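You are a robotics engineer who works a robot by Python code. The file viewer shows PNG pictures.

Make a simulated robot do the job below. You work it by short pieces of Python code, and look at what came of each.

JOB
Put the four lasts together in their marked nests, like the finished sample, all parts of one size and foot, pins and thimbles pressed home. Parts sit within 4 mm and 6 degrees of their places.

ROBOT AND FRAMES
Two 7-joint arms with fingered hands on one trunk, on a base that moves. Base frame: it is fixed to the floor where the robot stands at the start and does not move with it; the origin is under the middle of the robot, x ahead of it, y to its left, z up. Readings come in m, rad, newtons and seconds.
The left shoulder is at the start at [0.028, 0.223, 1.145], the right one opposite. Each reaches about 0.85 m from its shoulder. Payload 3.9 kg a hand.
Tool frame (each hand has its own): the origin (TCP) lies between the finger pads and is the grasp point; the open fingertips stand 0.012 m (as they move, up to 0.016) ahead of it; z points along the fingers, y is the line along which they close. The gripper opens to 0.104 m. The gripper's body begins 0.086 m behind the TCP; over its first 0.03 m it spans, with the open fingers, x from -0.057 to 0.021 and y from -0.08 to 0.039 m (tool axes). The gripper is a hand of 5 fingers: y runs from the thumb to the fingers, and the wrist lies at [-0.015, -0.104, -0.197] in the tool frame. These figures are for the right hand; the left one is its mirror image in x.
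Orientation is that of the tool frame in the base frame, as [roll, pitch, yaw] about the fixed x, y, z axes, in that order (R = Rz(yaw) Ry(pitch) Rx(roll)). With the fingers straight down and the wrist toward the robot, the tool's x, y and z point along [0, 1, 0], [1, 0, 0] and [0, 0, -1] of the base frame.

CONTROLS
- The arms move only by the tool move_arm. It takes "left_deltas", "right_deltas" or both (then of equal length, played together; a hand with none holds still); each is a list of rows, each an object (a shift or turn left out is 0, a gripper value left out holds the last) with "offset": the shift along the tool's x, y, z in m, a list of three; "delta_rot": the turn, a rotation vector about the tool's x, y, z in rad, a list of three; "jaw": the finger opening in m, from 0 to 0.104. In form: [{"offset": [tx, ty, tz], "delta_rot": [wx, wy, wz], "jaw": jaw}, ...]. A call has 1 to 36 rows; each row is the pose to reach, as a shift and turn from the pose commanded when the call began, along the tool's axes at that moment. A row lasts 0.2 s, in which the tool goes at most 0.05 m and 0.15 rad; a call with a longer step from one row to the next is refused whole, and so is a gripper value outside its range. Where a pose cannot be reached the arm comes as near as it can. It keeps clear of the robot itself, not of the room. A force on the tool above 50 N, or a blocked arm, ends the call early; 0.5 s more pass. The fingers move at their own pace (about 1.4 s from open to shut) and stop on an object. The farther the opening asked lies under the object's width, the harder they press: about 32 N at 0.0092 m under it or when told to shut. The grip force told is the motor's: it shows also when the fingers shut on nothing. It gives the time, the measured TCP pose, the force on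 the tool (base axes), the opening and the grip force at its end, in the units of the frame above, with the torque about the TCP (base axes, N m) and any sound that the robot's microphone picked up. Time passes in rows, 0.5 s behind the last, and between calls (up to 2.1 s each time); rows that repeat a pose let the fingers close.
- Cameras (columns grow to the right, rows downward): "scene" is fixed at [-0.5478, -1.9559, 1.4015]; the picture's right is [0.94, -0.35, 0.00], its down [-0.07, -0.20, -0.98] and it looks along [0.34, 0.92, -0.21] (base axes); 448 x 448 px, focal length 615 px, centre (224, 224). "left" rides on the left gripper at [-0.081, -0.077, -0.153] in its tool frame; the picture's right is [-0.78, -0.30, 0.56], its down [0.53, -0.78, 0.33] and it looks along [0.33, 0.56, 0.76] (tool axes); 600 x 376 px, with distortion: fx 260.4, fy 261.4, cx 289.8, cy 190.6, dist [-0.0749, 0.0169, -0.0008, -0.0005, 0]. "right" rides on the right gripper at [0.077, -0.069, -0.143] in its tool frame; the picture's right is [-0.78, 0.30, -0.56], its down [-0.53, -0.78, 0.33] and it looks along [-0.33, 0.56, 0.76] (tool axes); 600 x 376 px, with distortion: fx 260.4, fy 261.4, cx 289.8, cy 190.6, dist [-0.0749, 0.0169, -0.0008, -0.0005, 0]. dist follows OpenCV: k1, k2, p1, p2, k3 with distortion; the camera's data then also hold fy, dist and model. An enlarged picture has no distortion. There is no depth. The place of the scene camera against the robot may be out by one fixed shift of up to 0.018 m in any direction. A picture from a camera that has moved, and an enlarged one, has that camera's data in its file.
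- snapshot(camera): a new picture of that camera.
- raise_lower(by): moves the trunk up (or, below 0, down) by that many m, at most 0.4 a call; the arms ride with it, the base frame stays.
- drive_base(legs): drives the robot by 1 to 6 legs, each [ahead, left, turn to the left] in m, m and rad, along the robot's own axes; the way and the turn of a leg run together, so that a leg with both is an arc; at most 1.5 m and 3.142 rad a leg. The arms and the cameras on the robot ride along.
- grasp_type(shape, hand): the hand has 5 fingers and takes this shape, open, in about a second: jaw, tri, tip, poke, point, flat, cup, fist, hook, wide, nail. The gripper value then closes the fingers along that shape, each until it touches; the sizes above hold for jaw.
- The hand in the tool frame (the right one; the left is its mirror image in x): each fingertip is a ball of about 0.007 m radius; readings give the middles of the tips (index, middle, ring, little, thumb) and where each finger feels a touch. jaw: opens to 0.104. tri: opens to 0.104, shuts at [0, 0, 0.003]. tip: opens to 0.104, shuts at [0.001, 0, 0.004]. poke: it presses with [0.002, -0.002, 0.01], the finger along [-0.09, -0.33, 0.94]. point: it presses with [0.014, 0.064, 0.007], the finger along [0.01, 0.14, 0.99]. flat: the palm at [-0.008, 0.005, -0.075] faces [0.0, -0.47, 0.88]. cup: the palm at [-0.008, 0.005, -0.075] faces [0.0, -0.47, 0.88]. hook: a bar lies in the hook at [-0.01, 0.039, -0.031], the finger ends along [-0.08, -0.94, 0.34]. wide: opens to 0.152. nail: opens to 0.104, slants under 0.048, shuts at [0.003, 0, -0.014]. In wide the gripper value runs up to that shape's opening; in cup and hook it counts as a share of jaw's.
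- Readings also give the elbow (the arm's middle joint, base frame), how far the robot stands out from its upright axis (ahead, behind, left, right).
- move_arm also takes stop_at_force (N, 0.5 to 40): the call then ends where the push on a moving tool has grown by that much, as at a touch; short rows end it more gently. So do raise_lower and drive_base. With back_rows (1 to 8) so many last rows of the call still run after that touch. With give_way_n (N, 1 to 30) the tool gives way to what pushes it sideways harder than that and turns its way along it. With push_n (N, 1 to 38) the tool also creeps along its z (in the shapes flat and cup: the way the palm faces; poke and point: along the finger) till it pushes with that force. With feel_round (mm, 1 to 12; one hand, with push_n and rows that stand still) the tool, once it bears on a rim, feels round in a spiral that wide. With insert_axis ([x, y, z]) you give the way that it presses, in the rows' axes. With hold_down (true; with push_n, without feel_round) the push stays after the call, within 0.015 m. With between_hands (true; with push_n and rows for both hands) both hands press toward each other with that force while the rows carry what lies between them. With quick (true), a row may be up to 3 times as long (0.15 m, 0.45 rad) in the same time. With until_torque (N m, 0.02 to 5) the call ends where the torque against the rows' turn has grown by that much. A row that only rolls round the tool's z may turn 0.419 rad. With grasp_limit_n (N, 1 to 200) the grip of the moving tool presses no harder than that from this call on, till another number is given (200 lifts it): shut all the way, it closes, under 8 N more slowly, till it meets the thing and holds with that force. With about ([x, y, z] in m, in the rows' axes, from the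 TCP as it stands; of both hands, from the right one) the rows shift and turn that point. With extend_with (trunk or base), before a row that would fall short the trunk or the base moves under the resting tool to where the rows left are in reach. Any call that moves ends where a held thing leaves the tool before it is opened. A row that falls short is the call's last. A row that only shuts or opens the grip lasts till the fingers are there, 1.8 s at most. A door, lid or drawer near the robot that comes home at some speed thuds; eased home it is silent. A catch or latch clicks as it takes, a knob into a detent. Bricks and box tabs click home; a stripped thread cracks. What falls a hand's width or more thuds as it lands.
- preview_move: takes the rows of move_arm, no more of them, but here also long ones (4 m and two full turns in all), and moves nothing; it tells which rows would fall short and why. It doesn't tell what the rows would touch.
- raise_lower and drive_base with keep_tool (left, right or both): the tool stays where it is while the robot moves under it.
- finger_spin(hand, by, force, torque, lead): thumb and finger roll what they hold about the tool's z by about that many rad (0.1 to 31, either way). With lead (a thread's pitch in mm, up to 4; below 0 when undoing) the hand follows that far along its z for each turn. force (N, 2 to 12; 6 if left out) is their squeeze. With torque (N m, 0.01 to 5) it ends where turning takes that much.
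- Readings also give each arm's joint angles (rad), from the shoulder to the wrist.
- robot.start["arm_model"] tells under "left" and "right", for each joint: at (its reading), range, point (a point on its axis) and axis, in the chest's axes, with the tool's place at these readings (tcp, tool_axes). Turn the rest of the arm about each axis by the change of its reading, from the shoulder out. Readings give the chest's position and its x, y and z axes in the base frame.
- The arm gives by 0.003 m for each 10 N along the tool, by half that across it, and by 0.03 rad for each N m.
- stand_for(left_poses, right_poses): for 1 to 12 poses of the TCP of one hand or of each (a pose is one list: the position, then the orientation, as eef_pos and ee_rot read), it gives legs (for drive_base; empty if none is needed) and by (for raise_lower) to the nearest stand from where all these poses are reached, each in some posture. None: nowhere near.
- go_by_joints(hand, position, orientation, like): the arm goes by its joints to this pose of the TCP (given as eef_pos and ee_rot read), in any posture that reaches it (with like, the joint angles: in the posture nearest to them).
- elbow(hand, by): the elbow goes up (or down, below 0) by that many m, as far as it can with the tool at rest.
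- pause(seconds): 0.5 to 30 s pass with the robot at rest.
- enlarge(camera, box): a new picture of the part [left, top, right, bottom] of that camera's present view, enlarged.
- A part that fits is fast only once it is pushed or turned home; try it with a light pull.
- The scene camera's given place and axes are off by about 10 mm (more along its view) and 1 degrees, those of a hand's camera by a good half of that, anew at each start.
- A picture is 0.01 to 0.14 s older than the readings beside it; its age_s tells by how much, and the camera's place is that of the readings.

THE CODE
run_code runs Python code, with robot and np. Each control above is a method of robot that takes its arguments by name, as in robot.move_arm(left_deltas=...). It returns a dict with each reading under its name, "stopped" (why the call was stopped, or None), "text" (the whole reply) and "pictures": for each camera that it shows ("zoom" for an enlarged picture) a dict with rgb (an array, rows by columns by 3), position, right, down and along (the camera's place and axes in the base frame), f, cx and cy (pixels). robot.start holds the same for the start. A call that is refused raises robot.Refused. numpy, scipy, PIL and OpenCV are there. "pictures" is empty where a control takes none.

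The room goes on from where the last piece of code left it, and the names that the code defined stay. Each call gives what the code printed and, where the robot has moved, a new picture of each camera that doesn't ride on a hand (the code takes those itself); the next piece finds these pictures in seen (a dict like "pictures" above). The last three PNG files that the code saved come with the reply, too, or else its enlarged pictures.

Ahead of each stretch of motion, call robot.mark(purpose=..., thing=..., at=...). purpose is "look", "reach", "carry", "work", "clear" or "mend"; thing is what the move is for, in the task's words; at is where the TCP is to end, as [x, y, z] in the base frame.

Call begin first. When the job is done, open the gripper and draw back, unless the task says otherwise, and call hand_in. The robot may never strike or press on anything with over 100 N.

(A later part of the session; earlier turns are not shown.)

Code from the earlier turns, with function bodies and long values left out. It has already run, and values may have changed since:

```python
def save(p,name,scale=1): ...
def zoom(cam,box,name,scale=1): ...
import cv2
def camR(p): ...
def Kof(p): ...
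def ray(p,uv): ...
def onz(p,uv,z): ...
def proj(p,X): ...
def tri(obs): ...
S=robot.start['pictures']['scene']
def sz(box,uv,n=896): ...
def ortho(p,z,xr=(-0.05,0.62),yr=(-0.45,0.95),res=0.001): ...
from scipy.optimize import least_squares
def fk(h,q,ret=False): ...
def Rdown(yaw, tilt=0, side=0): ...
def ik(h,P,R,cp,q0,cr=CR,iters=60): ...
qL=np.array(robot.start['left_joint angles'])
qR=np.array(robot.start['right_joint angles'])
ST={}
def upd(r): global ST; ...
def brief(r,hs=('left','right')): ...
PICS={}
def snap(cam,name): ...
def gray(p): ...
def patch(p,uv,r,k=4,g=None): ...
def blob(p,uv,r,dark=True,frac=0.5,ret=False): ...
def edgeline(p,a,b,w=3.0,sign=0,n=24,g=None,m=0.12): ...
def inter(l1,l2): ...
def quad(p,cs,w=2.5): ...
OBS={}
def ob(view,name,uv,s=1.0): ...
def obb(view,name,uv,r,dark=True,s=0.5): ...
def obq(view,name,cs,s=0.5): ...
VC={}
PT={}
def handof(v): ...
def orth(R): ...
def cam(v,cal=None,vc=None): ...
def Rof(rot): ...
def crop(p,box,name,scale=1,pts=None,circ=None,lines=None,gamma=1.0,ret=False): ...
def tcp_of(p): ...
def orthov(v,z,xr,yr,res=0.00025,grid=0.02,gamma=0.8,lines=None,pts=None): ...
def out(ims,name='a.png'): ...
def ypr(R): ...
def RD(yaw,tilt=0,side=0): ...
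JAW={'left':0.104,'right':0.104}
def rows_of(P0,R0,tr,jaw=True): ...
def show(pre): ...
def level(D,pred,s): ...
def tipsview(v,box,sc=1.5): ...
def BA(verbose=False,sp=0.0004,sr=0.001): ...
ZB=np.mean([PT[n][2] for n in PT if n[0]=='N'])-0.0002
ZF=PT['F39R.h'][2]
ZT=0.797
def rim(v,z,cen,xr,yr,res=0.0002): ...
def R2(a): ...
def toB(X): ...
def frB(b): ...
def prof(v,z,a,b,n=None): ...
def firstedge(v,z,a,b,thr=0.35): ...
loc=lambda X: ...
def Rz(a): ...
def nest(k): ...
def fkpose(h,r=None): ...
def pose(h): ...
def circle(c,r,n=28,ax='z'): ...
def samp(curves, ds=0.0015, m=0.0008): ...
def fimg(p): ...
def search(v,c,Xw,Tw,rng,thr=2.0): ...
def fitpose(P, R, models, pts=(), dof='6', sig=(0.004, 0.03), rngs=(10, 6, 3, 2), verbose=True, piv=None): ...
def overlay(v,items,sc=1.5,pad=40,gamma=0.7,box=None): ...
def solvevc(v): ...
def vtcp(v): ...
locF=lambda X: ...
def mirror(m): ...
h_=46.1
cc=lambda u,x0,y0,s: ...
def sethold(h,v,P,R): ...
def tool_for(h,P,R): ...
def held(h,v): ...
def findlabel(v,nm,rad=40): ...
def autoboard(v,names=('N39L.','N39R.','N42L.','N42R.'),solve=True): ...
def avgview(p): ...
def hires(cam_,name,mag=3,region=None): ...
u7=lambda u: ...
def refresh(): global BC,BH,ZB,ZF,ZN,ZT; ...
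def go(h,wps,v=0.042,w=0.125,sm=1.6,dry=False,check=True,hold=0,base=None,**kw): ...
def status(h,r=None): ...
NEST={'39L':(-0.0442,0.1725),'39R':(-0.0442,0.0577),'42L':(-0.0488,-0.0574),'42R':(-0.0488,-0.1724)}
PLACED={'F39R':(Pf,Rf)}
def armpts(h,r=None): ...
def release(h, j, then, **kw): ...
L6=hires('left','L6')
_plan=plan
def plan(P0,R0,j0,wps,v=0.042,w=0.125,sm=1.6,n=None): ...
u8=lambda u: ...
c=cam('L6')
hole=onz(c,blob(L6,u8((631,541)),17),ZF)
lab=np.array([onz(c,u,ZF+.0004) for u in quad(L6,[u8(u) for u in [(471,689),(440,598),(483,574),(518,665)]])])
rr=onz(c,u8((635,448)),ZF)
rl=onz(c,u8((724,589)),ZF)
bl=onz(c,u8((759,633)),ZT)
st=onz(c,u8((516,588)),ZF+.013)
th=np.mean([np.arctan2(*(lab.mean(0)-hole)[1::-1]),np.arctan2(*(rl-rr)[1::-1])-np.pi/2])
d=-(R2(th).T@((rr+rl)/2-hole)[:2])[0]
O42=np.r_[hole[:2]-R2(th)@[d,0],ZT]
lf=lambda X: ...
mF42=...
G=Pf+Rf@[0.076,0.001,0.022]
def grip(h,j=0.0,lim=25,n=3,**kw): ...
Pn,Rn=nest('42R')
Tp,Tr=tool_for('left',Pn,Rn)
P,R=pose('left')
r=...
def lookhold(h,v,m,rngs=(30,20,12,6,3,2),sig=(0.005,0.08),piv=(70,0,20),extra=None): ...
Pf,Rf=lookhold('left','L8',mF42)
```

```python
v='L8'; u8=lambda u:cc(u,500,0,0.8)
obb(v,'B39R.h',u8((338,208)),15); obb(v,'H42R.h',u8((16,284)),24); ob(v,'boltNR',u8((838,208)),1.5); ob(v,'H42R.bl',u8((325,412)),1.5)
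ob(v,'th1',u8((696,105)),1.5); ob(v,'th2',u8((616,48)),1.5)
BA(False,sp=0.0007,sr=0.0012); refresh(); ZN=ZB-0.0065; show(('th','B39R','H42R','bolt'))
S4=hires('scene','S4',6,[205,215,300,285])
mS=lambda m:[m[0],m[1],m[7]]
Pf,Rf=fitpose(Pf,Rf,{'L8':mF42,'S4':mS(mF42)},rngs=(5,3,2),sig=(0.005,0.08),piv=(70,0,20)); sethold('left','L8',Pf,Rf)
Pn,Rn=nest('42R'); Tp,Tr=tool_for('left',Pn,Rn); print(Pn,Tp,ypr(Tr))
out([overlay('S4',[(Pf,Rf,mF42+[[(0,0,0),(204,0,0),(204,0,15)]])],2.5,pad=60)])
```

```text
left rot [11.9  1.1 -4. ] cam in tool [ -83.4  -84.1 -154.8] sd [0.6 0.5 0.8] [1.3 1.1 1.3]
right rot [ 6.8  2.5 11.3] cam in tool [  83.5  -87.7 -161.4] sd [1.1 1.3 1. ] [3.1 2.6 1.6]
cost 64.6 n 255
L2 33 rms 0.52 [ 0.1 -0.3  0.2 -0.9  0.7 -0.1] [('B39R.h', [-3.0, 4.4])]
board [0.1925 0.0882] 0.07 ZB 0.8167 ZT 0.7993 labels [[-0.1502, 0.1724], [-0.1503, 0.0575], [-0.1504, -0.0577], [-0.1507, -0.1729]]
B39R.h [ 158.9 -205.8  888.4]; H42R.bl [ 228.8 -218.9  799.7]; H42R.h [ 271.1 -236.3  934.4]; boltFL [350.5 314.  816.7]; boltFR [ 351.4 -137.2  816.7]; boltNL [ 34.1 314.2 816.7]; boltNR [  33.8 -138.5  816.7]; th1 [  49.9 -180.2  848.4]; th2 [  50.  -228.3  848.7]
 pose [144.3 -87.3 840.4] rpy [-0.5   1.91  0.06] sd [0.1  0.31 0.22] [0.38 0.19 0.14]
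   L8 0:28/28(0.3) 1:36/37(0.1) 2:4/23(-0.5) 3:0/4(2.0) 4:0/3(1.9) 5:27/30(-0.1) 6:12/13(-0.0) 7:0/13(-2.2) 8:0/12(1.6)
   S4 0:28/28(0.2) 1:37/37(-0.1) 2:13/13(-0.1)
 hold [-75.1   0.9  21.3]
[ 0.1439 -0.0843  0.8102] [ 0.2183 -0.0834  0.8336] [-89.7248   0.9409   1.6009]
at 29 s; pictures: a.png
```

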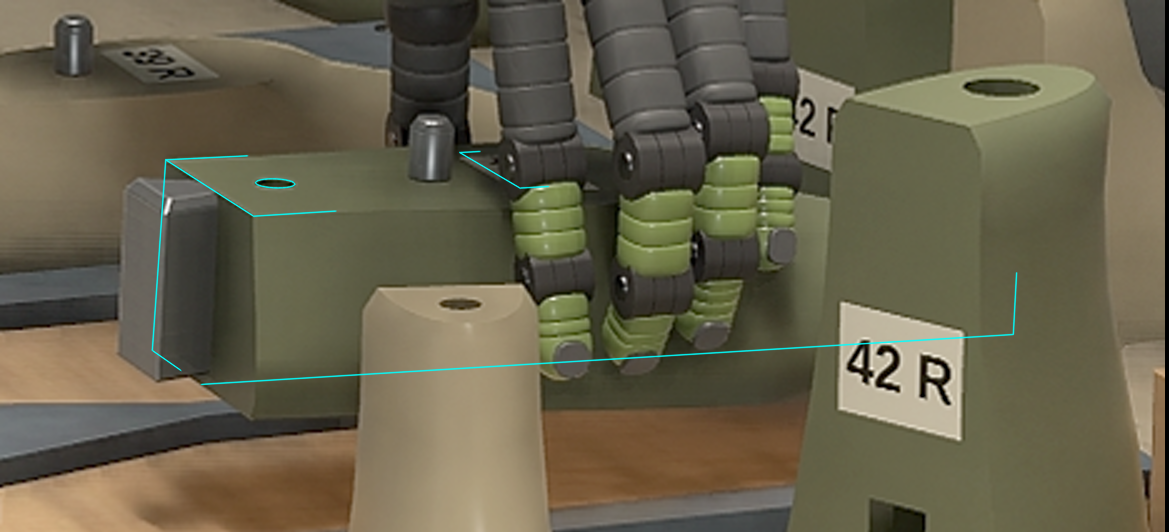

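```python
OBS.pop(('L2','B39R.h'))
r=go('left',[(Tp+[0,0,0.011],Tr,None,0.012),(Tp+[0,0,-0.002],None,None,0.004)],w=0.04,base='L8',stop_at_force=9)
def lookhold(h,v,m,ms=None,rngs=(16,10,6,3,2),sig=(0.004,0.04),piv=(70,0,20),init=None,sreg=None):
    hires(h,v); autoboard(v); P,R=held(h,v) if init is None else init; M={v:m}
    if ms is not None:
        u=proj(cam('S1raw'),P+[0.03,0,0.04])[0]; hires('scene','S'+v,6,[u[0]-37,u[1]-37,u[0]+37,u[1]+37]); M['S'+v]=ms
    return fitpose(P,R,M,rngs=rngs,sig=sig,piv=piv)
PICS['S1raw']=dict(S,hand='scene')
mH=lambda m:m[:7]+m[8:]
Pf,Rf=lookhold('left','L9',mH(mF42),mS(mF42)); print(Pn)
out([overlay('L9',[(Pf,Rf,mF42)],0.8,box=[600,450,1400,1150]),overlay('SL9',[(Pf,Rf,mF42)],2,box=[0,0,448,448])])
```

```text
left t=31.3 stop=None P=[219.  -82.  833.6] ypr=[-89.74   0.83   1.5 ] F=[0.1, 0.6, -2.9] T=[0.09, 0.02, -0.01] w=0.0887 gf=24.4 q=[0.82, 0.0, -1.0, 1.38, 0.98, -1.26, -0.57]
   left_touch: [[-0.0078, 0.0394, -0.0081], [0.0102, 0.0439, 0.005], [0.0283, 0.0443, 0.0021], -, [0.0004, -0.04, 0.0045]]
   err mm [0.6 1.4 2. ] deg [-0.11  0.1  -0.01]
 board []
 no landmarks
 pose [144.1 -82.9 809.1] rpy [ 0.02  0.12 -0.19] sd [0.06 0.23 0.14] [0.31 0.11 0.11]
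   L9 0:28/28(0.2) 1:37/37(0.1) 2:23/23(0.2) 3:4/4(-0.2) 4:3/3(0.5) 5:16/30(-1.1) 6:13/13(0.1) 7:11/12(0.0)
   SL9 0:28/28(0.2) 1:36/37(0.0) 2:13/13(-0.1)
[ 0.1439 -0.0843  0.8102]
at 31 s; pictures: scene, a.png
```

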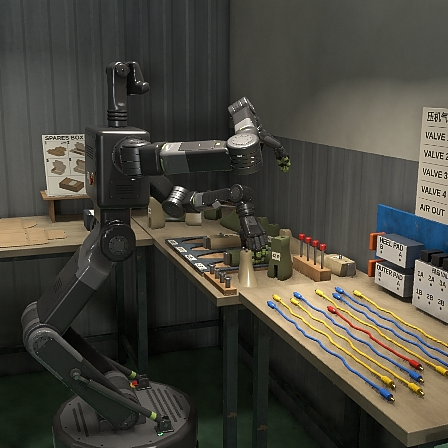

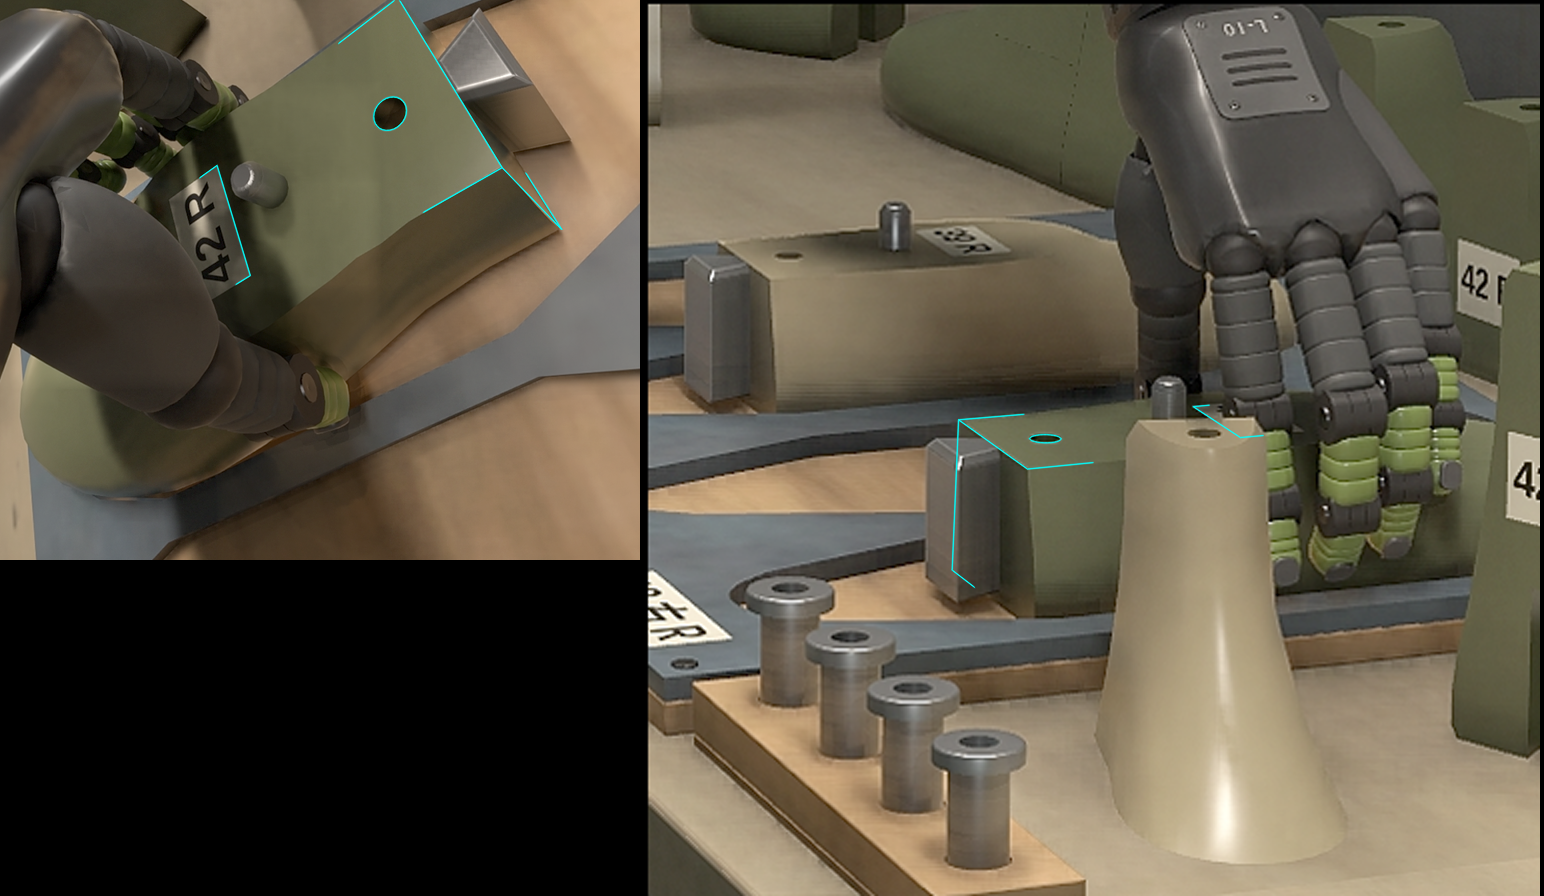

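```python
ZN=ZT+0.0098
def B3(b,z=None): return np.r_[frB(b),ZB if z is None else z]
# nest rim segments for a right foot, in mm from the nest's middle (x) and axis (y)
segs={'39':[[(-57,-43),(62,-43)],[(-39,47.8),(80,47.8)],[(-114,-23.5),(-57,-43)],[(-115,25),(-39,47.8)]],
      '42':[[(-61,-46),(67,-46)],[(-42,51.5),(86,51.5)],[(-122,-25.5),(-61,-46)],[(-123,27),(-42,51.5)]]}
def nseg(k,s): 
    sg=1 if k[2]=='R' else -1; return [B3((0.0158+p[0]/1000,NEST[k][1]+sg*p[1]/1000)) for p in s]
use={'39L':{'L1':[0,1,2,3],'L4f':[1,3]},'39R':{'L1':[1],'R1':[0],'L2':[2,3]},'42L':{'R1':[0,1],'L2':[1,2,3],'L4f':[2,3],'L8':[3]},'42R':{'R1':[0,1],'L2':[0,1,2,3],'L4f':[2,3]}}
res={}
for k,d in use.items():
    for v,ii in d.items():
        for i in ii:
            a,b=nseg(k,segs[k[:2]][i]); t=(b-a)/np.linalg.norm(b-a); n=np.array([-t[1],t[0],0]); cen=B3((0.0158,NEST[k][1])); n*=np.sign(n@(a-cen)); o=[]
            for s in (0.15,0.3,0.5,0.7,0.85):
                m=a+s*(b-a); e=firstedge(v,ZB,(m+n*0.004)[:2],(m-n*0.003)[:2],0.3)[0]; o.append((e-m[:2])@n[:2]*1000)
            print(k,v,i,np.round(o,1),end=' | '); res.setdefault((k[:2],i),[]).append(o)
    print()
```

```text
39L L1 0 [-0.7 -0.7 -0.4 -0.7 -0.7] | 39L L1 1 [0.2 0.2 0.2 0.2 0.3] | 39L L1 2 [ 0.5  0.3  0.2 -0.  -0.2] | 39L L1 3 [-1.5 -1.3 -0.8 -0.4 -0.2] | 39L L4f 1 [0.2 0.2 0.2 0.3 0.2] | 39L L4f 3 [-1.7 -1.4 -0.9 -0.6 -0.3] | 
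39R L1 1 [-0. -0. -0. -0. -0.] | 39R R1 0 [0.1 0.1 0.2 0.2 0.3] | 39R L2 2 [ 0.6  0.3  0.2  0.1 -0.1] | 39R L2 3 [-1.2 -1.  -0.7 -0.3  0. ] | 
42L R1 0 [-0.1 -0.1 -0.2 -0.1 -0.2] | 42L R1 1 [0.1 0.1 0.1 0.2 0.1] | 42L L2 1 [-0.6 -0.5 -0.6 -0.8 -0.7] | 42L L2 2 [1.2 1.1 1.  0.8 0.7] | 42L L2 3 [-2.  -1.6 -1.4 -1.  -0.8] | 42L L4f 2 [0.7 0.6 0.4 0.2 0.1] | 42L L4f 3 [-1.5 -1.3 -0.8 -0.5 -0.2] | 42L L8 3 [-0.9 -0.7 -0.3 -0.1  0.2] | 
42R R1 0 [-0.2 -0.2 -0.1 -0.1 -0.1] | 42R R1 1 [0. 0. 0. 0. 0.] | 42R L2 0 [-0.7 -0.8 -0.9 -0.7 -0.8] | 42R L2 1 [0.6 0.7 0.6 0.8 0.8] | 42R L2 2 [ 0.6  0.4  0.1  0.1 -0.3] | 42R L2 3 [-1.3 -0.7 -0.3 -0.   0.4] | 42R L4f 2 [1.  0.8 0.6 0.6 0.4] | 42R L4f 3 [-1.6 -1.4 -1.  -0.7 -0.4] |
at 31 s; pictures: none, as the robot has not moved
```

```python
for (sz_,i),o in res.items():
    c=np.polyfit([0.15,0.3,0.5,0.7,0.85],np.mean(o,0),1); a,b=np.array(segs[sz_][i],float); t=(b-a)/np.linalg.norm(b-a); n=np.array([-t[1],t[0]]); n*=np.sign(n@a)
    segs[sz_][i]=[tuple(a+n*c[1]),tuple(b+n*(c[0]+c[1]))]
def boardsamples():
    X=[];T=[];N=[];K=[]
    def add(a,b,cen,kind,ds=0.003):
        L=np.linalg.norm(b-a); t=(b-a)/L; n=np.array([-t[1],t[0],0]); n*=np.sign(n@(a-cen))
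        for s in np.linspace(0.002/L,1-0.002/L,max(2,int(L/ds))): X.append(a+s*(b-a));T.append(t);N.append(n);K.append(kind)
    for k in NEST:
        q=np.array([PT['N'+k+'.'+c] for c in ['TL','TR','BR','BL']])
        for i in range(4): add(q[i],q[(i+1)%4],q.mean(0),0,0.002)
        for s in segs[k[:2]]: add(*nseg(k,s),B3((0.0158,NEST[k][1])),1,0.004)
    return map(np.array,(X,T,N,K))
def autoboard(v,plot=False):
    X,T,N,K=boardsamples(); p=PICS[v]; im=fimg(p); H,W=im.shape[:2]; sg=np.array([0.0008]*3+[0.0013]*3); x=np.zeros(6)
    ns=[n for (w,n) in OBS if w==v and n in PT]
    for rg in (14,7,3):
        c=cam(v,vc=x*sg); uv=proj(c,X); t=proj(c,X+T*1e-4)-uv; t/=np.linalg.norm(t,axis=1,keepdims=True); n=np.c_[-t[:,1],t[:,0]]; n*=np.sign(((proj(c,X+N*1e-4)-uv)*n).sum(1))[:,None]
        o=np.arange(-rg-4,rg+4.01,0.5); P=uv[:,None]+o[None,:,None]*n[:,None]; val=cv2.remap(im,P[...,0].astype(np.float32),P[...,1].astype(np.float32),cv2.INTER_LINEAR)
        ins=np.roll(val,5,1); ou=np.roll(val,-5,1); bl=lambda a:(a[...,2]-a[...,0])/(a[...,2]+a[...,0]+1); lum=lambda a:a.mean(-1)
        g=np.linalg.norm(np.gradient(val,axis=1),axis=2); pk=(g>=np.roll(g,1,1))&(g>=np.roll(g,-1,1))&(np.abs(o)<=rg)[None]
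        blue=(bl(ou)>-0.035)&(lum(ou)>45)
        okl=(lum(ins)>1.12*lum(ou))&(bl(ins)<bl(ou)-0.015)&(lum(ins)>110); okr=((bl(ins)<-0.12)&(lum(ins)>70))|((lum(ins)<0.75*lum(ou))&(bl(ins)<bl(ou)-0.01))
        sc=np.where(pk&blue&np.where(K[:,None]==0,okl,okr)&(g>1.5),np.sqrt(g)*np.exp(-0.5*(o/rg)**2),0); i=np.clip(sc.argmax(1),1,len(o)-2); k=np.arange(len(X))
        den=g[k,i-1]-2*g[k,i]+g[k,i+1]; off=o[i]+0.25*(g[k,i-1]-g[k,i+1])/np.where(np.abs(den)<1e-6,-1,den); q=uv+off[:,None]*n
        dep=(X-c['position'])@c['along']; ok=(sc.max(1)>0)&(uv.min(1)>8)&(uv[:,0]<W-8)&(uv[:,1]<H-8)&(dep>0.03)
        sp=np.hypot(0.7,0.00025*c['f']/np.maximum(dep,0.03))[ok]*max(1,rg/5)
        def f(x):
            cc_=cam(v,vc=x*sg); e=((proj(cc_,X[ok])-q[ok])*n[ok]).sum(1)/sp; r=[x,np.sign(e)*np.sqrt(np.log1p(e**2))*0.5]
            if ns: r.append(((proj(cc_,np.array([PT[m] for m in ns]))-np.array([OBS[(v,m)][0] for m in ns]))/np.array([OBS[(v,m)][1] for m in ns])[:,None]).ravel()*0.5)
            return np.concatenate(r)
        s=least_squares(f,x); x=s.x
    VC[v]=x*sg; e=((proj(cam(v),X[ok])-q[ok])*n[ok]).sum(1); good=np.abs(e)<1.5*sp
    cov=np.linalg.inv(s.jac.T@s.jac)*np.outer(sg,sg); c=cam(v); Rc=camR(c); Pt=Rc.T@(vtcp(v)[0]-c['position']); Jt=Rc@np.c_[np.eye(3),-np.array([[0,-Pt[2],Pt[1]],[Pt[2],0,-Pt[0]],[-Pt[1],Pt[0],0]])]
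    print(' board',v,'label',int((good&(K[ok]==0)).sum()),'rim',int((good&(K[ok]==1)).sum()),'of',int(ok.sum()),'vc',(VC[v]*1000).round(1),'tcp sd',(np.sqrt(np.diag(Jt@cov@Jt.T))*1000).round(2))
    if plot: return crop(c,[0,0,W,H],None,0.6,pts=q[ok][good],ret=True)
print(VC['L8']*1000); autoboard('L8'); im=autoboard('L9',True); out([im])
Pf,Rf=fitpose(Pf,Rf,{'L9':mH(mF42),'SL9':mS(mF42)},rngs=(6,3,2)); print(nest('42R')[0])
```

```text
[0.2119 0.2169 0.4687 0.1087 0.2371 0.0146]
 board L8 label 94 rim 71 of 165 vc [ 0.2  0.3  0.2 -0.6 -0.2 -0.5] tcp sd [0.11 0.11 0.2 ]
 board L9 label 92 rim 79 of 171 vc [-0.1 -0.6 -0.  -0.3 -0.3 -1.6] tcp sd [0.13 0.11 0.29]
 pose [143.9 -83.5 809.3] rpy [ 0.03  0.11 -0.09] sd [0.09 0.3  0.12] [0.31 0.11 0.11]
   L9 0:28/28(0.2) 1:37/37(0.1) 2:23/23(0.1) 3:4/4(-0.2) 4:3/3(0.5) 5:15/30(-1.1) 6:13/13(0.2) 7:11/12(-0.1)
   SL9 0:28/28(0.2) 1:36/37(0.1) 2:13/13(-0.2)
[ 0.1439 -0.0843  0.8091]
at 31 s; pictures: a.png
```

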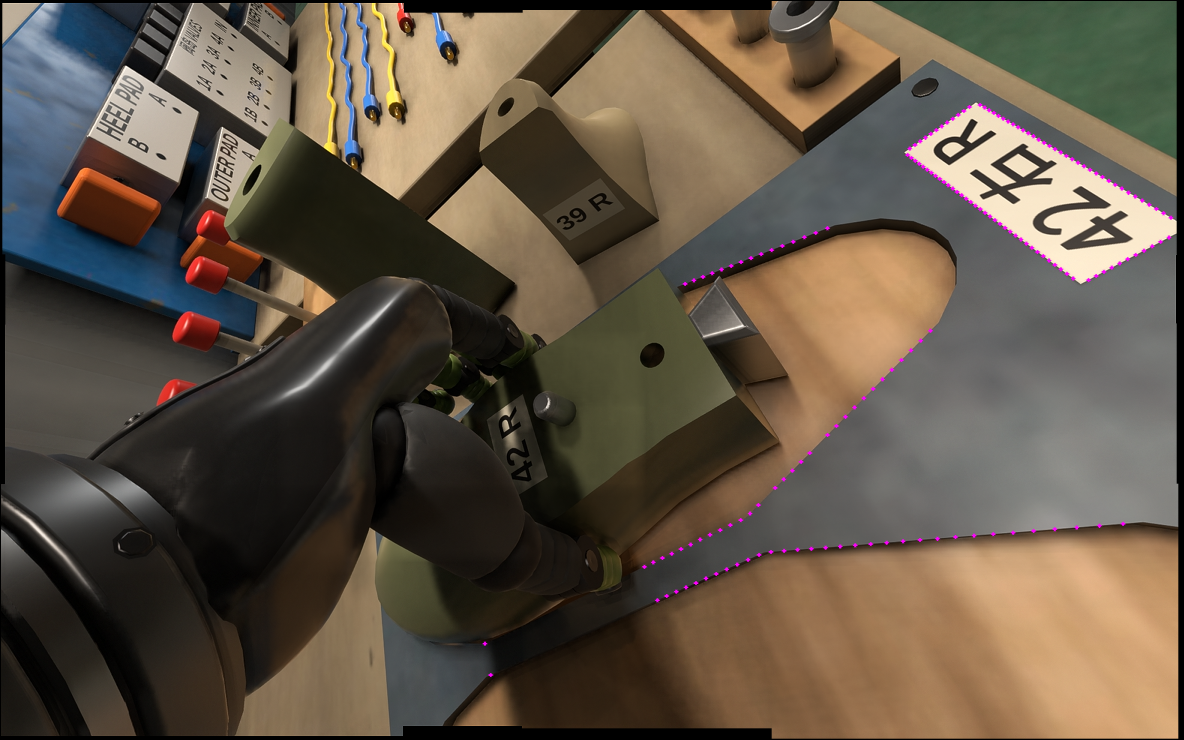

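```python
PLACED['F42R']=(Pf,Rf)
print(ST['chest position'],ST['robot x, y, heading'],ST['trunk travel left (down, up)'])
c=cam('R1'); print('wall',onz(c,(100,72),ZT),onz(c,(700,467),ZT),onz(c,(1040,686),ZT)); c=cam('L1'); print(onz(c,(1400,103),ZT),onz(c,(1000,434),ZT))
show(('F39L','pin','B39','B42'))
def track(h,seq,cp,q0,cr=np.eye(3),n=10):
    P,y=seq[0][:2]; a0=np.array((list(seq[0][1:])+[0,0])[:3],float); q,e,m,el=ik(h,P,RD(*a0),cp,q0,cr,80); o=[(e,m,el[2])]; qs=[q]
    for a,b in zip(seq[:-1],seq[1:]):
        aa=np.array((list(a[1:])+[0,0])[:3],float); bb=np.array((list(b[1:])+[0,0])[:3],float); ee=0;mm=9
        for s in np.linspace(0,1,n+1)[1:]:
            q,e,m,el=ik(h,np.array(a[0])*(1-s)+np.array(b[0])*s,RD(*(aa*(1-s)+bb*s)),cp,q,cr,22); ee=max(ee,e); mm=min(mm,m)
        o.append((ee,mm,el[2])); qs.append(q)
    return ' '.join(('%.2f/%.2f'%(m,z) if e<0.002 else 'X%.0f'%(e*1000)) for e,m,z in o),qs
for bx,by in [(-0.2,0.057),(-0.1,-0.12),(-0.12,-0.16),(-0.12,0.17),(-0.2,0.17),(-0.15,0.05)]:
    cp=np.array([bx-0.022,by+0.004,1.197]); print((bx,by))
    print('  L F39L',track('left',[((0.22,0.26,0.835),-90),((0.488,-0.22,0.822),0)],cp,qL)[0],' F42L',track('left',[((0.22,0.03,0.835),-90),((0.155,0.73,0.822),-90)],cp,qL)[0],' H39R',track('left',[((0.125,0.145,0.93),-90),((0.05,0.6,0.92),99)],cp,qL)[0],' H42L',track('left',[((0.125,0.03,0.93),-90),((0.365,0.69,0.92),-138)],cp,qL)[0])
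    print('  R H42R',track('right',[((0.125,-0.085,0.93),90),((0.26,-0.235,0.92),-71)],cp,qL)[0],' B39R',track('right',[((0.165,0.145,0.93),90),((0.16,-0.21,0.875),-15)],cp,qL)[0],' H42R flipped',track('right',[((0.26,-0.235,0.92),19),((0.125,-0.085,0.93),-180)],cp,qR)[0],track('right',[((0.125,-0.085,0.93),0),((0.26,-0.235,0.92),-161)],cp,qR)[0])
```

```text
[-0.22, 0.0579, 1.1959] [-0.1973, 0.0566, 0.001] [-0.312, 0.079]
wall [0.5531 0.406  0.7993] [0.5579 0.0228 0.7993] [ 0.5665 -0.3127  0.7993]
[0.5554 0.0686 0.7993] [0.5382 0.3782 0.7993]
B39L.BL [394.9  44.8 819. ]; B39L.BR [400.9  11.3 819. ]; B39L.TL [394.8  44.9 843.3]; B39L.TR [400.9  11.4 843.2]; B39L.bl [394.   53.9 798.9]; B39L.br [402.6   3.1 799.4]; B39L.h [412.8  30.9 888.1]; B39R.h [ 158.9 -205.8  888.4]; B42L.BL [401.5 279.2 819.1]; B42L.BR [403.4 245.2 819. ]; B42L.TL [401.5 279.3 843.3]; B42L.TR [403.4 245.3 843.2]; B42L.bl [401.9 290.4 799.5]; B42L.br [404.8 235.9 799.6]; B42L.h [418.7 263.1 888.2]; B42R.BL [391.2 143.9 818.9]; B42R.BR [397.6 110.4 818.9]; B42R.TL [391.3 143.9 843.1]; B42R.TR [397.5 110.4 843.3]; B42R.bl [390.  153.1 798.9]; B42R.br [400.3  99.1 799.4]; B42R.h [410.4 130.2 888.2]; F39L.h [ 481.  -285.6  845.4]; F39L.st [ 479.4 -249.5  858.2]; pin1 [ 369.7 -179.   921.1]
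(-0.2, 0.057)
  L F39L 0.76/1.03 X310  F42L 0.77/1.01 X52  H39R 0.35/1.06 X67  H42L 0.47/1.06 X139
  R H42R 0.35/1.07 0.09/1.14  B39R 0.71/1.07 0.12/1.10  H42R flipped 0.40/1.16 0.17/1.23 X26 0.02/1.23
(-0.1, -0.12)
  L F39L 0.71/1.09 0.22/1.03  F42L 0.45/1.02 X153  H39R 0.14/1.09 0.13/0.97  H42L X7 X224
  R H42R 0.15/1.05 X10  B39R 0.21/1.10 X8  H42R flipped 0.12/1.14 0.09/1.21 0.13/1.28 0.19/1.23
(-0.12, -0.16)
  L F39L 0.63/1.09 0.30/1.03  F42L 0.54/1.03 X192  H39R 0.28/1.09 0.28/0.99  H42L 0.10/1.09 X260
  R H42R 0.29/1.05 0.07/1.26  B39R 0.09/1.11 0.12/1.14  H42R flipped 0.22/1.15 0.22/1.20 0.19/1.27 0.18/1.23
(-0.12, 0.17)
  L F39L 0.53/1.01 X475  F42L 0.55/1.00 0.44/1.16  H39R 0.21/1.05 X279  H42L 0.47/1.07 X33
  R H42R 0.19/1.12 0.05/1.08  B39R 0.25/1.05 X36  H42R flipped X11 X7 X192 X160
(-0.2, 0.17)
  L F39L 0.82/1.02 X426  F42L 0.49/1.03 0.41/1.10  H39R 0.46/1.06 X103  H42L 0.57/1.07 X89
  R H42R 0.45/1.10 0.13/1.09  B39R 0.54/1.06 0.19/1.18  H42R flipped X33 0.10/1.22 X33 X14
(-0.15, 0.05)
  L F39L 0.67/1.03 X314  F42L 0.73/1.00 X34  H39R 0.17/1.06 X147  H42L 0.29/1.05 X112
  R H42R 0.17/1.07 X2  B39R 0.55/1.06 X29  H42R flipped 0.34/1.16 0.12/1.22 X100 X65
at 31 s; pictures: none, as the robot has not moved
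```

```python
S5=hires('scene','S5',3,[0,250,330,448]); c=cam('S5')
b=np.array(ST['robot x, y, heading'][:2]); a=np.linspace(0,2*np.pi,60)
ls=[proj(c,np.c_[b[0]+0.28*np.cos(a),b[1]+0.28*np.sin(a),np.full(60,z)]) for z in (0.2,)]
for x,y in [(0.05,-0.31),(0.05,0.95),(-0.02,0.53)]: ls.append(proj(c,[[x,y,0],[x,y,0.77]]))
out([crop(c,[0,0,1000,600],None,1.3,gamma=0.55,lines=ls,ret=True)])
c=cam('L2'); print('side table corner',onz(c,(1513,705),0.80),onz(c,(1960,465),0.80),'bench edge',onz(c,(1225,415),ZT),onz(c,(880,20),ZT))
for z in (0.15,0.2,0.25): print(z,[np.round(np.linalg.norm(onz(c,u,z)[:2]-b),3) for u in [(1830,400),(1555,230),(1225,400),(1500,708),(1790,320)]])
```

```text
side table corner [-0.0004  0.4199  0.8   ] [-0.0995  0.4197  0.8   ] bench edge [0.0054 0.2878 0.7993] [ 0.0044 -0.1751  0.7993]
0.15 [np.float64(0.291), np.float64(0.338), np.float64(0.308), np.float64(0.238), np.float64(0.307)]
0.2 [np.float64(0.273), np.float64(0.295), np.float64(0.273), np.float64(0.251), np.float64(0.281)]
0.25 [np.float64(0.258), np.float64(0.252), np.float64(0.241), np.float64(0.265), np.float64(0.256)]
at 31 s; pictures: a.png
```

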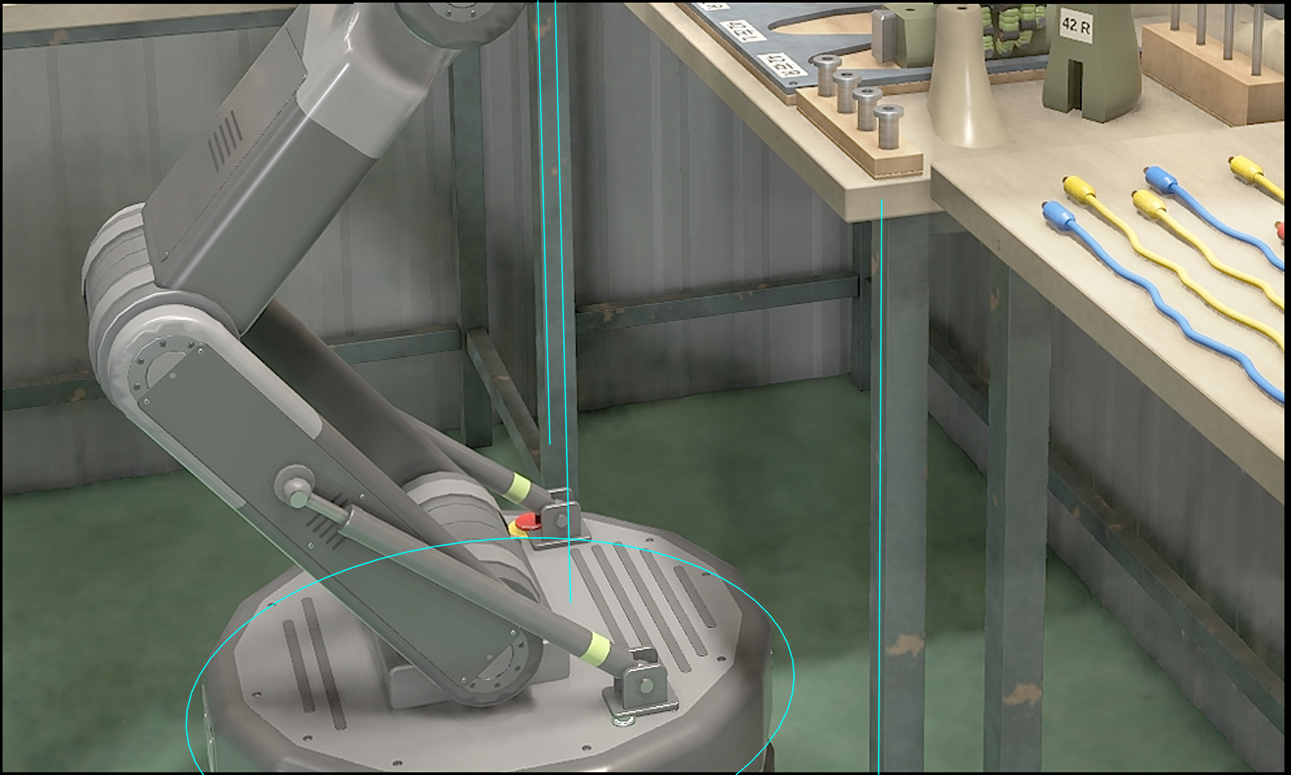

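```python
def stand(bx,by,psi,z=1.197):
    R=Rz(np.radians(psi)); return np.array([bx,by,z])+R@[-0.022,0.002,0],R
for st in [(-0.16,-0.03,-25),(-0.16,-0.03,-35),(-0.14,-0.02,-30),(-0.12,-0.01,-30),(-0.16,-0.03,-45),(-0.1,0.15,-15),(-0.1,0.15,0),(-0.1,0.15,15)]:
    cp,cr=stand(*st); print(st,'leg %.3f'%np.hypot(st[0]-0.04,st[1]+0.285))
    print('  L F39L',track('left',[((0.22,0.26,0.835),-90),((0.48,-0.225,0.822),0)],cp,qL,cr)[0],' F42L',track('left',[((0.22,0.03,0.835),-90),((0.155,0.73,0.822),-90)],cp,qL,cr)[0],' H39R',track('left',[((0.125,0.145,0.93),-90),((0.2,0.4,1.0),0),((0.05,0.6,0.92),99)],cp,qL,cr)[0],' H42L',track('left',[((0.125,0.03,0.93),-90),((0.365,0.69,0.92),-138)],cp,qL,cr)[0],track('left',[((0.125,0.03,0.93),0),((0.365,0.69,0.92),-48)],cp,qL,cr)[0])
    print('  R H42R',track('right',[((0.125,-0.085,0.93),90),((0.26,-0.235,0.92),-71)],cp,qL,cr)[0],' B39R',track('right',[((0.165,0.145,0.93),90),((0.16,-0.21,0.875),-15)],cp,qL,cr)[0],' H42R flipped',track('right',[((0.26,-0.235,0.92),19),((0.125,-0.085,0.93),-180)],cp,qR,cr)[0],track('right',[((0.125,-0.085,0.93),0),((0.26,-0.235,0.92),-161)],cp,qR,cr)[0])
c=cam('R1'); lab=np.array([onz(c,OBS[('R1','F39L.'+k)][0],ZF+.0004) for k in ['TL','TR','BR','BL']]); print(lab); print(np.degrees(np.arctan2(*(PT['F39L.st']-PT['F39L.h'])[1::-1])))
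out([orthov('R1',ZT+0.012,(0.33,0.60),(-0.36,-0.08),0.0004),orthov('L6',ZT,(0.33,0.60),(-0.36,-0.08),0.0004)])
```

```text
(-0.16, -0.03, -25) leg 0.324
  L F39L 0.50/1.01 0.38/1.02  F42L 0.35/1.04 X130  H39R X29 X26 0.14/0.94  H42L X60 X134 X137 X230
  R H42R 0.57/1.07 0.23/1.19  B39R 0.06/1.10 0.19/1.07  H42R flipped 0.60/1.18 0.16/1.21 0.24/1.23 0.08/1.20
(-0.16, -0.03, -35) leg 0.324
  L F39L 0.38/0.99 0.36/0.98  F42L 0.24/1.04 X164  H39R X51 X42 0.19/0.94  H42L X108 X142 X154 X359
  R H42R 0.57/1.08 0.24/1.17  B39R X74 0.03/1.06  H42R flipped 0.49/1.19 X11 0.33/1.21 X84
(-0.14, -0.02, -30) leg 0.320
  L F39L 0.41/1.00 0.34/0.99  F42L 0.23/1.06 X145  H39R X72 X65 0.11/0.94  H42L X122 X128 X156 X333
  R H42R 0.55/1.07 0.23/1.19  B39R 0.03/1.10 0.16/1.06  H42R flipped 0.56/1.18 0.12/1.21 0.20/1.23 0.09/1.20
(-0.12, -0.01, -30) leg 0.318
  L F39L 0.38/0.99 0.27/0.98  F42L 0.18/1.05 X78  H39R X102 X94 0.06/0.94  H42L X159 X156 X118 X358
  R H42R 0.47/1.07 0.22/1.19  B39R 0.08/1.09 0.20/1.06  H42R flipped 0.56/1.18 0.16/1.22 0.13/1.23 0.14/1.21
(-0.16, -0.03, -45) leg 0.324
  L F39L 0.29/0.99 0.30/0.94  F42L 0.16/0.97 X134  H39R X55 X40 0.26/0.95  H42L X139 X163 X234 X267
  R H42R 0.40/1.09 0.13/1.15  B39R X153 X81  H42R flipped 0.31/1.19 X88 0.29/1.20 X254
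(-0.1, 0.15, -15) leg 0.457
  L F39L 0.26/1.04 X229  F42L 0.55/0.98 0.21/1.21  H39R X45 X280 X292  H42L 0.20/1.06 X17 0.18/1.25 X135
  R H42R 0.28/1.08 0.10/1.11  B39R 0.40/1.06 0.04/1.14  H42R flipped 0.02/1.16 0.16/1.24 X113 X87
(-0.1, 0.15, 0) leg 0.457
  L F39L 0.45/1.01 X463  F42L 0.62/0.99 0.38/1.17  H39R 0.11/1.05 X114 X173  H42L 0.36/1.06 X28 0.08/1.22 X28
  R H42R 0.10/1.12 X24  B39R 0.21/1.05 X84  H42R flipped 0.14/1.23 X7 X267 X209
(-0.1, 0.15, 15) leg 0.457
  L F39L 0.66/1.01 X592  F42L 0.38/1.01 0.37/1.10  H39R 0.29/1.06 X10 X62  H42L 0.41/1.07 X69 X19 0.13/1.14
  R H42R X24 X81  B39R 0.02/1.05 X187  H42R flipped 0.25/1.34 X93 X325 X386
[[ 0.46   -0.2181  0.8458]
 [ 0.496  -0.2162  0.8458]
 [ 0.4974 -0.2362  0.8458]
 [ 0.4611 -0.2382  0.8458]]
92.57744270069503
at 31 s; pictures: a.png
```

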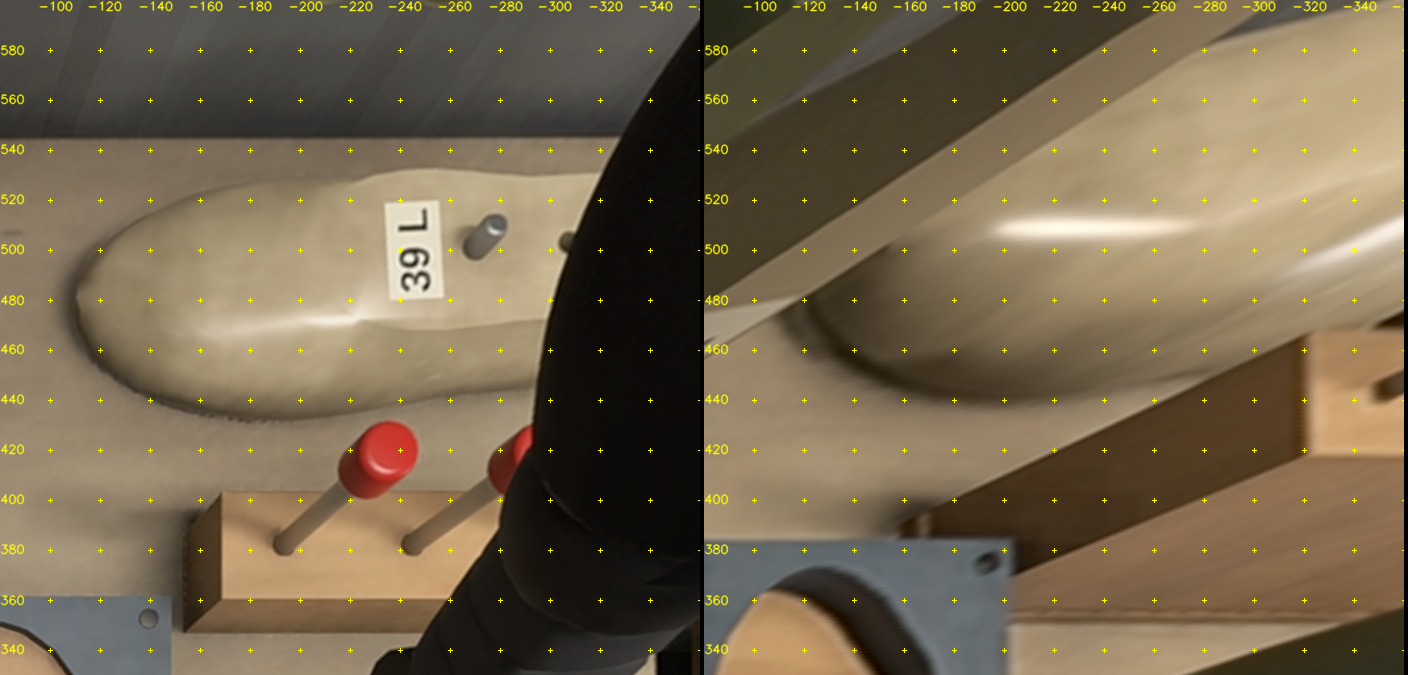

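```python
def redspot(v,uv,r=25):
    im=PICS[v]['rgb'].astype(np.float32); x0,y0=int(uv[0]-r),int(uv[1]-r); d=cv2.GaussianBlur(im[y0:y0+2*r,x0:x0+2*r,0]-im[y0:y0+2*r,x0:x0+2*r,1],(0,0),2); d=np.maximum(d-(d.max()+np.median(d))/2,0); yy,xx=np.mgrid[:2*r,:2*r]; return np.array([(xx*d).sum()/d.sum()+x0,(yy*d).sum()/d.sum()+y0])
print(tri([(cam('L1'),redspot('L1',(1099,137))),(cam('R1'),redspot('R1',(432,121))),(cam('l0'),redspot('l0',(348,102),9))]))
c=cam('S1'); print(onz(c,(526,174),ZT),onz(c,(1340,585),ZT))
```

```text
(array([0.5601, 0.2289, 0.9175]), [0.0027, 0.003, 0.0007])
[0.5526 1.0202 0.7993] [ 0.5527 -0.2803  0.7993]
at 31 s; pictures: none, as the robot has not moved
```

```python
P,R=pose('left')
robot.mark(purpose='clear',thing='forepart 42 R',at=(P+[0,0,0.07]).tolist())
r=release('left',0.104,[(P+[0,0,0.06],None,None,0.03),(P+[0.01,0.04,0.13],RD(-80),None),((0.425,0.129,1.0),RD(27.6),0.093)])
L10=hires('left','L10'); autoboard('L10'); out([crop(L10,[400,0,1966,1233],None,0.8,ret=True)])
```

```text
left t=41.5 stop=None P=[423.5 130.7 999.1] ypr=[27.45  0.17  0.09] F=[-0.1, -0.3, 0.1] T=[0.01, -0.03, 0.02] w=0.0962 gf=0.1 q=[1.21, 0.09, -0.87, 1.23, 0.29, -1.77, 1.13]
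   err mm [-1.5  1.7 -0.9] elbow [0.1275, 0.2971, 1.0856]
 board L10 label 0 rim 9 of 10 vc [-0.5 -0.1 -0.1  0.  -0.5  0.4] tcp sd [0.84 0.53 0.68]
at 42 s; pictures: scene, a.png
```

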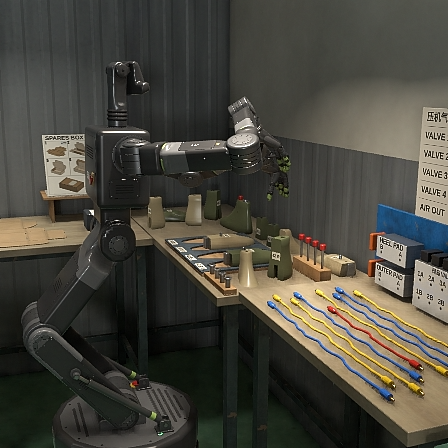

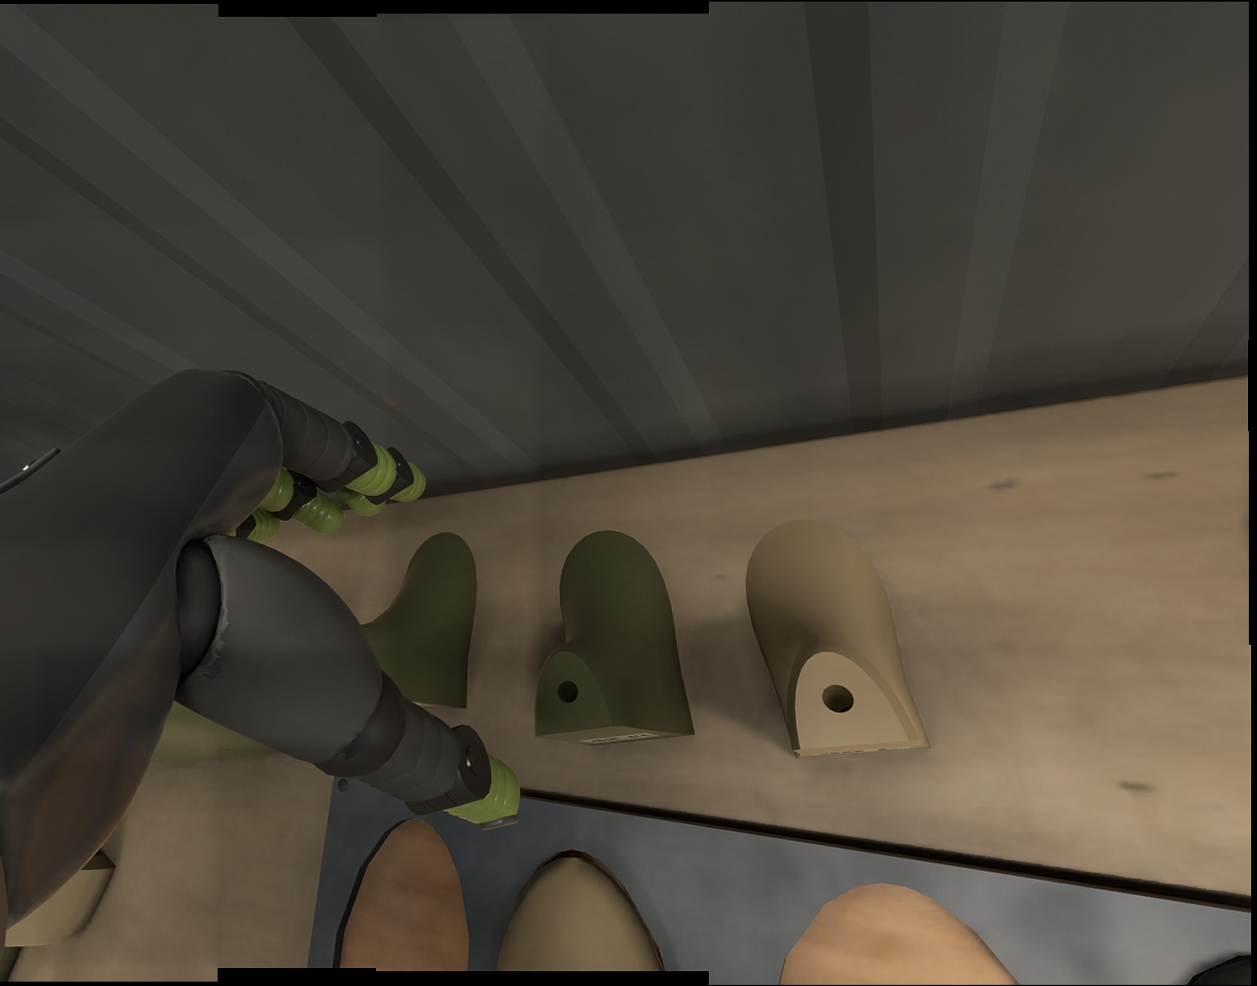

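```python
v='L10'; u8=lambda u:cc(u,400,0,0.8)
obb(v,'B42R.h',u8((568,691)),13); obb(v,'B39L.h',u8((838,698)),19)
for n,u in [('B42R.br',(694,735)),('B39L.br',(931,747)),('B39L.bl',(798,757)),('B42L.br',(467,708)),('boltFL',(343,785)),('knot',(1135,787))]: ob(v,n,u8(u),1.5)
BA(False,sp=0.0007,sr=0.0012); refresh(); ZN=ZT+0.0098
print(tri([(cam('L10'),redspot('L10',u8((389,402)))),(cam('L1'),redspot('L1',(1099,137)))]))
robot.mark(purpose='reach',thing='forepart 39 L',at=[0.482,-0.232,0.822])
r=upd(robot.drive_base(legs=[[0.055,-0.077,np.radians(-25)]])); status('left'); print(r['robot x, y, heading'],r['right_eef_pos'],r['left_elbow'])
L11=hires('left','L11'); autoboard('L11'); out([crop(L11,[400,0,1966,1233],None,0.8,ret=True)])
```

```text
left rot [12.1  1.1 -3.8] cam in tool [ -83.5  -84.  -154.8] sd [0.5 0.5 0.8] [1.2 1.1 1.3]
right rot [ 6.5  2.7 11.3] cam in tool [  83.5  -87.7 -161.5] sd [1.1 1.2 1. ] [2.8 2.5 1.6]
cost 61.0 n 269
board [0.1923 0.088 ] 0.05 ZB 0.8167 ZT 0.7993 labels [[-0.1502, 0.1724], [-0.1503, 0.0575], [-0.1504, -0.0577], [-0.1506, -0.1729]]
(array([0.5603, 0.2288, 0.9163]), [0.002, 0.002])
left t=43.7 stop=None P=[ 432.8 -228.5  998.6] ypr=[2.17 0.18 0.16] F=[0.5, -0.3, -0.3] T=[-0.04, 0.04, 0.0] w=0.0962 gf=0.1 q=[1.21, 0.09, -0.87, 1.23, 0.29, -1.77, 1.13]
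[-0.1616, -0.0253, -0.443] [0.2218, -0.3551, 1.1336] [0.2333, 0.0539, 1.0826]
 board L11 label 0 rim 0 of 0 vc [0. 0. 0. 0. 0. 0.] tcp sd [0.83 0.83 0.81]
at 44 s; pictures: scene, a.png
```

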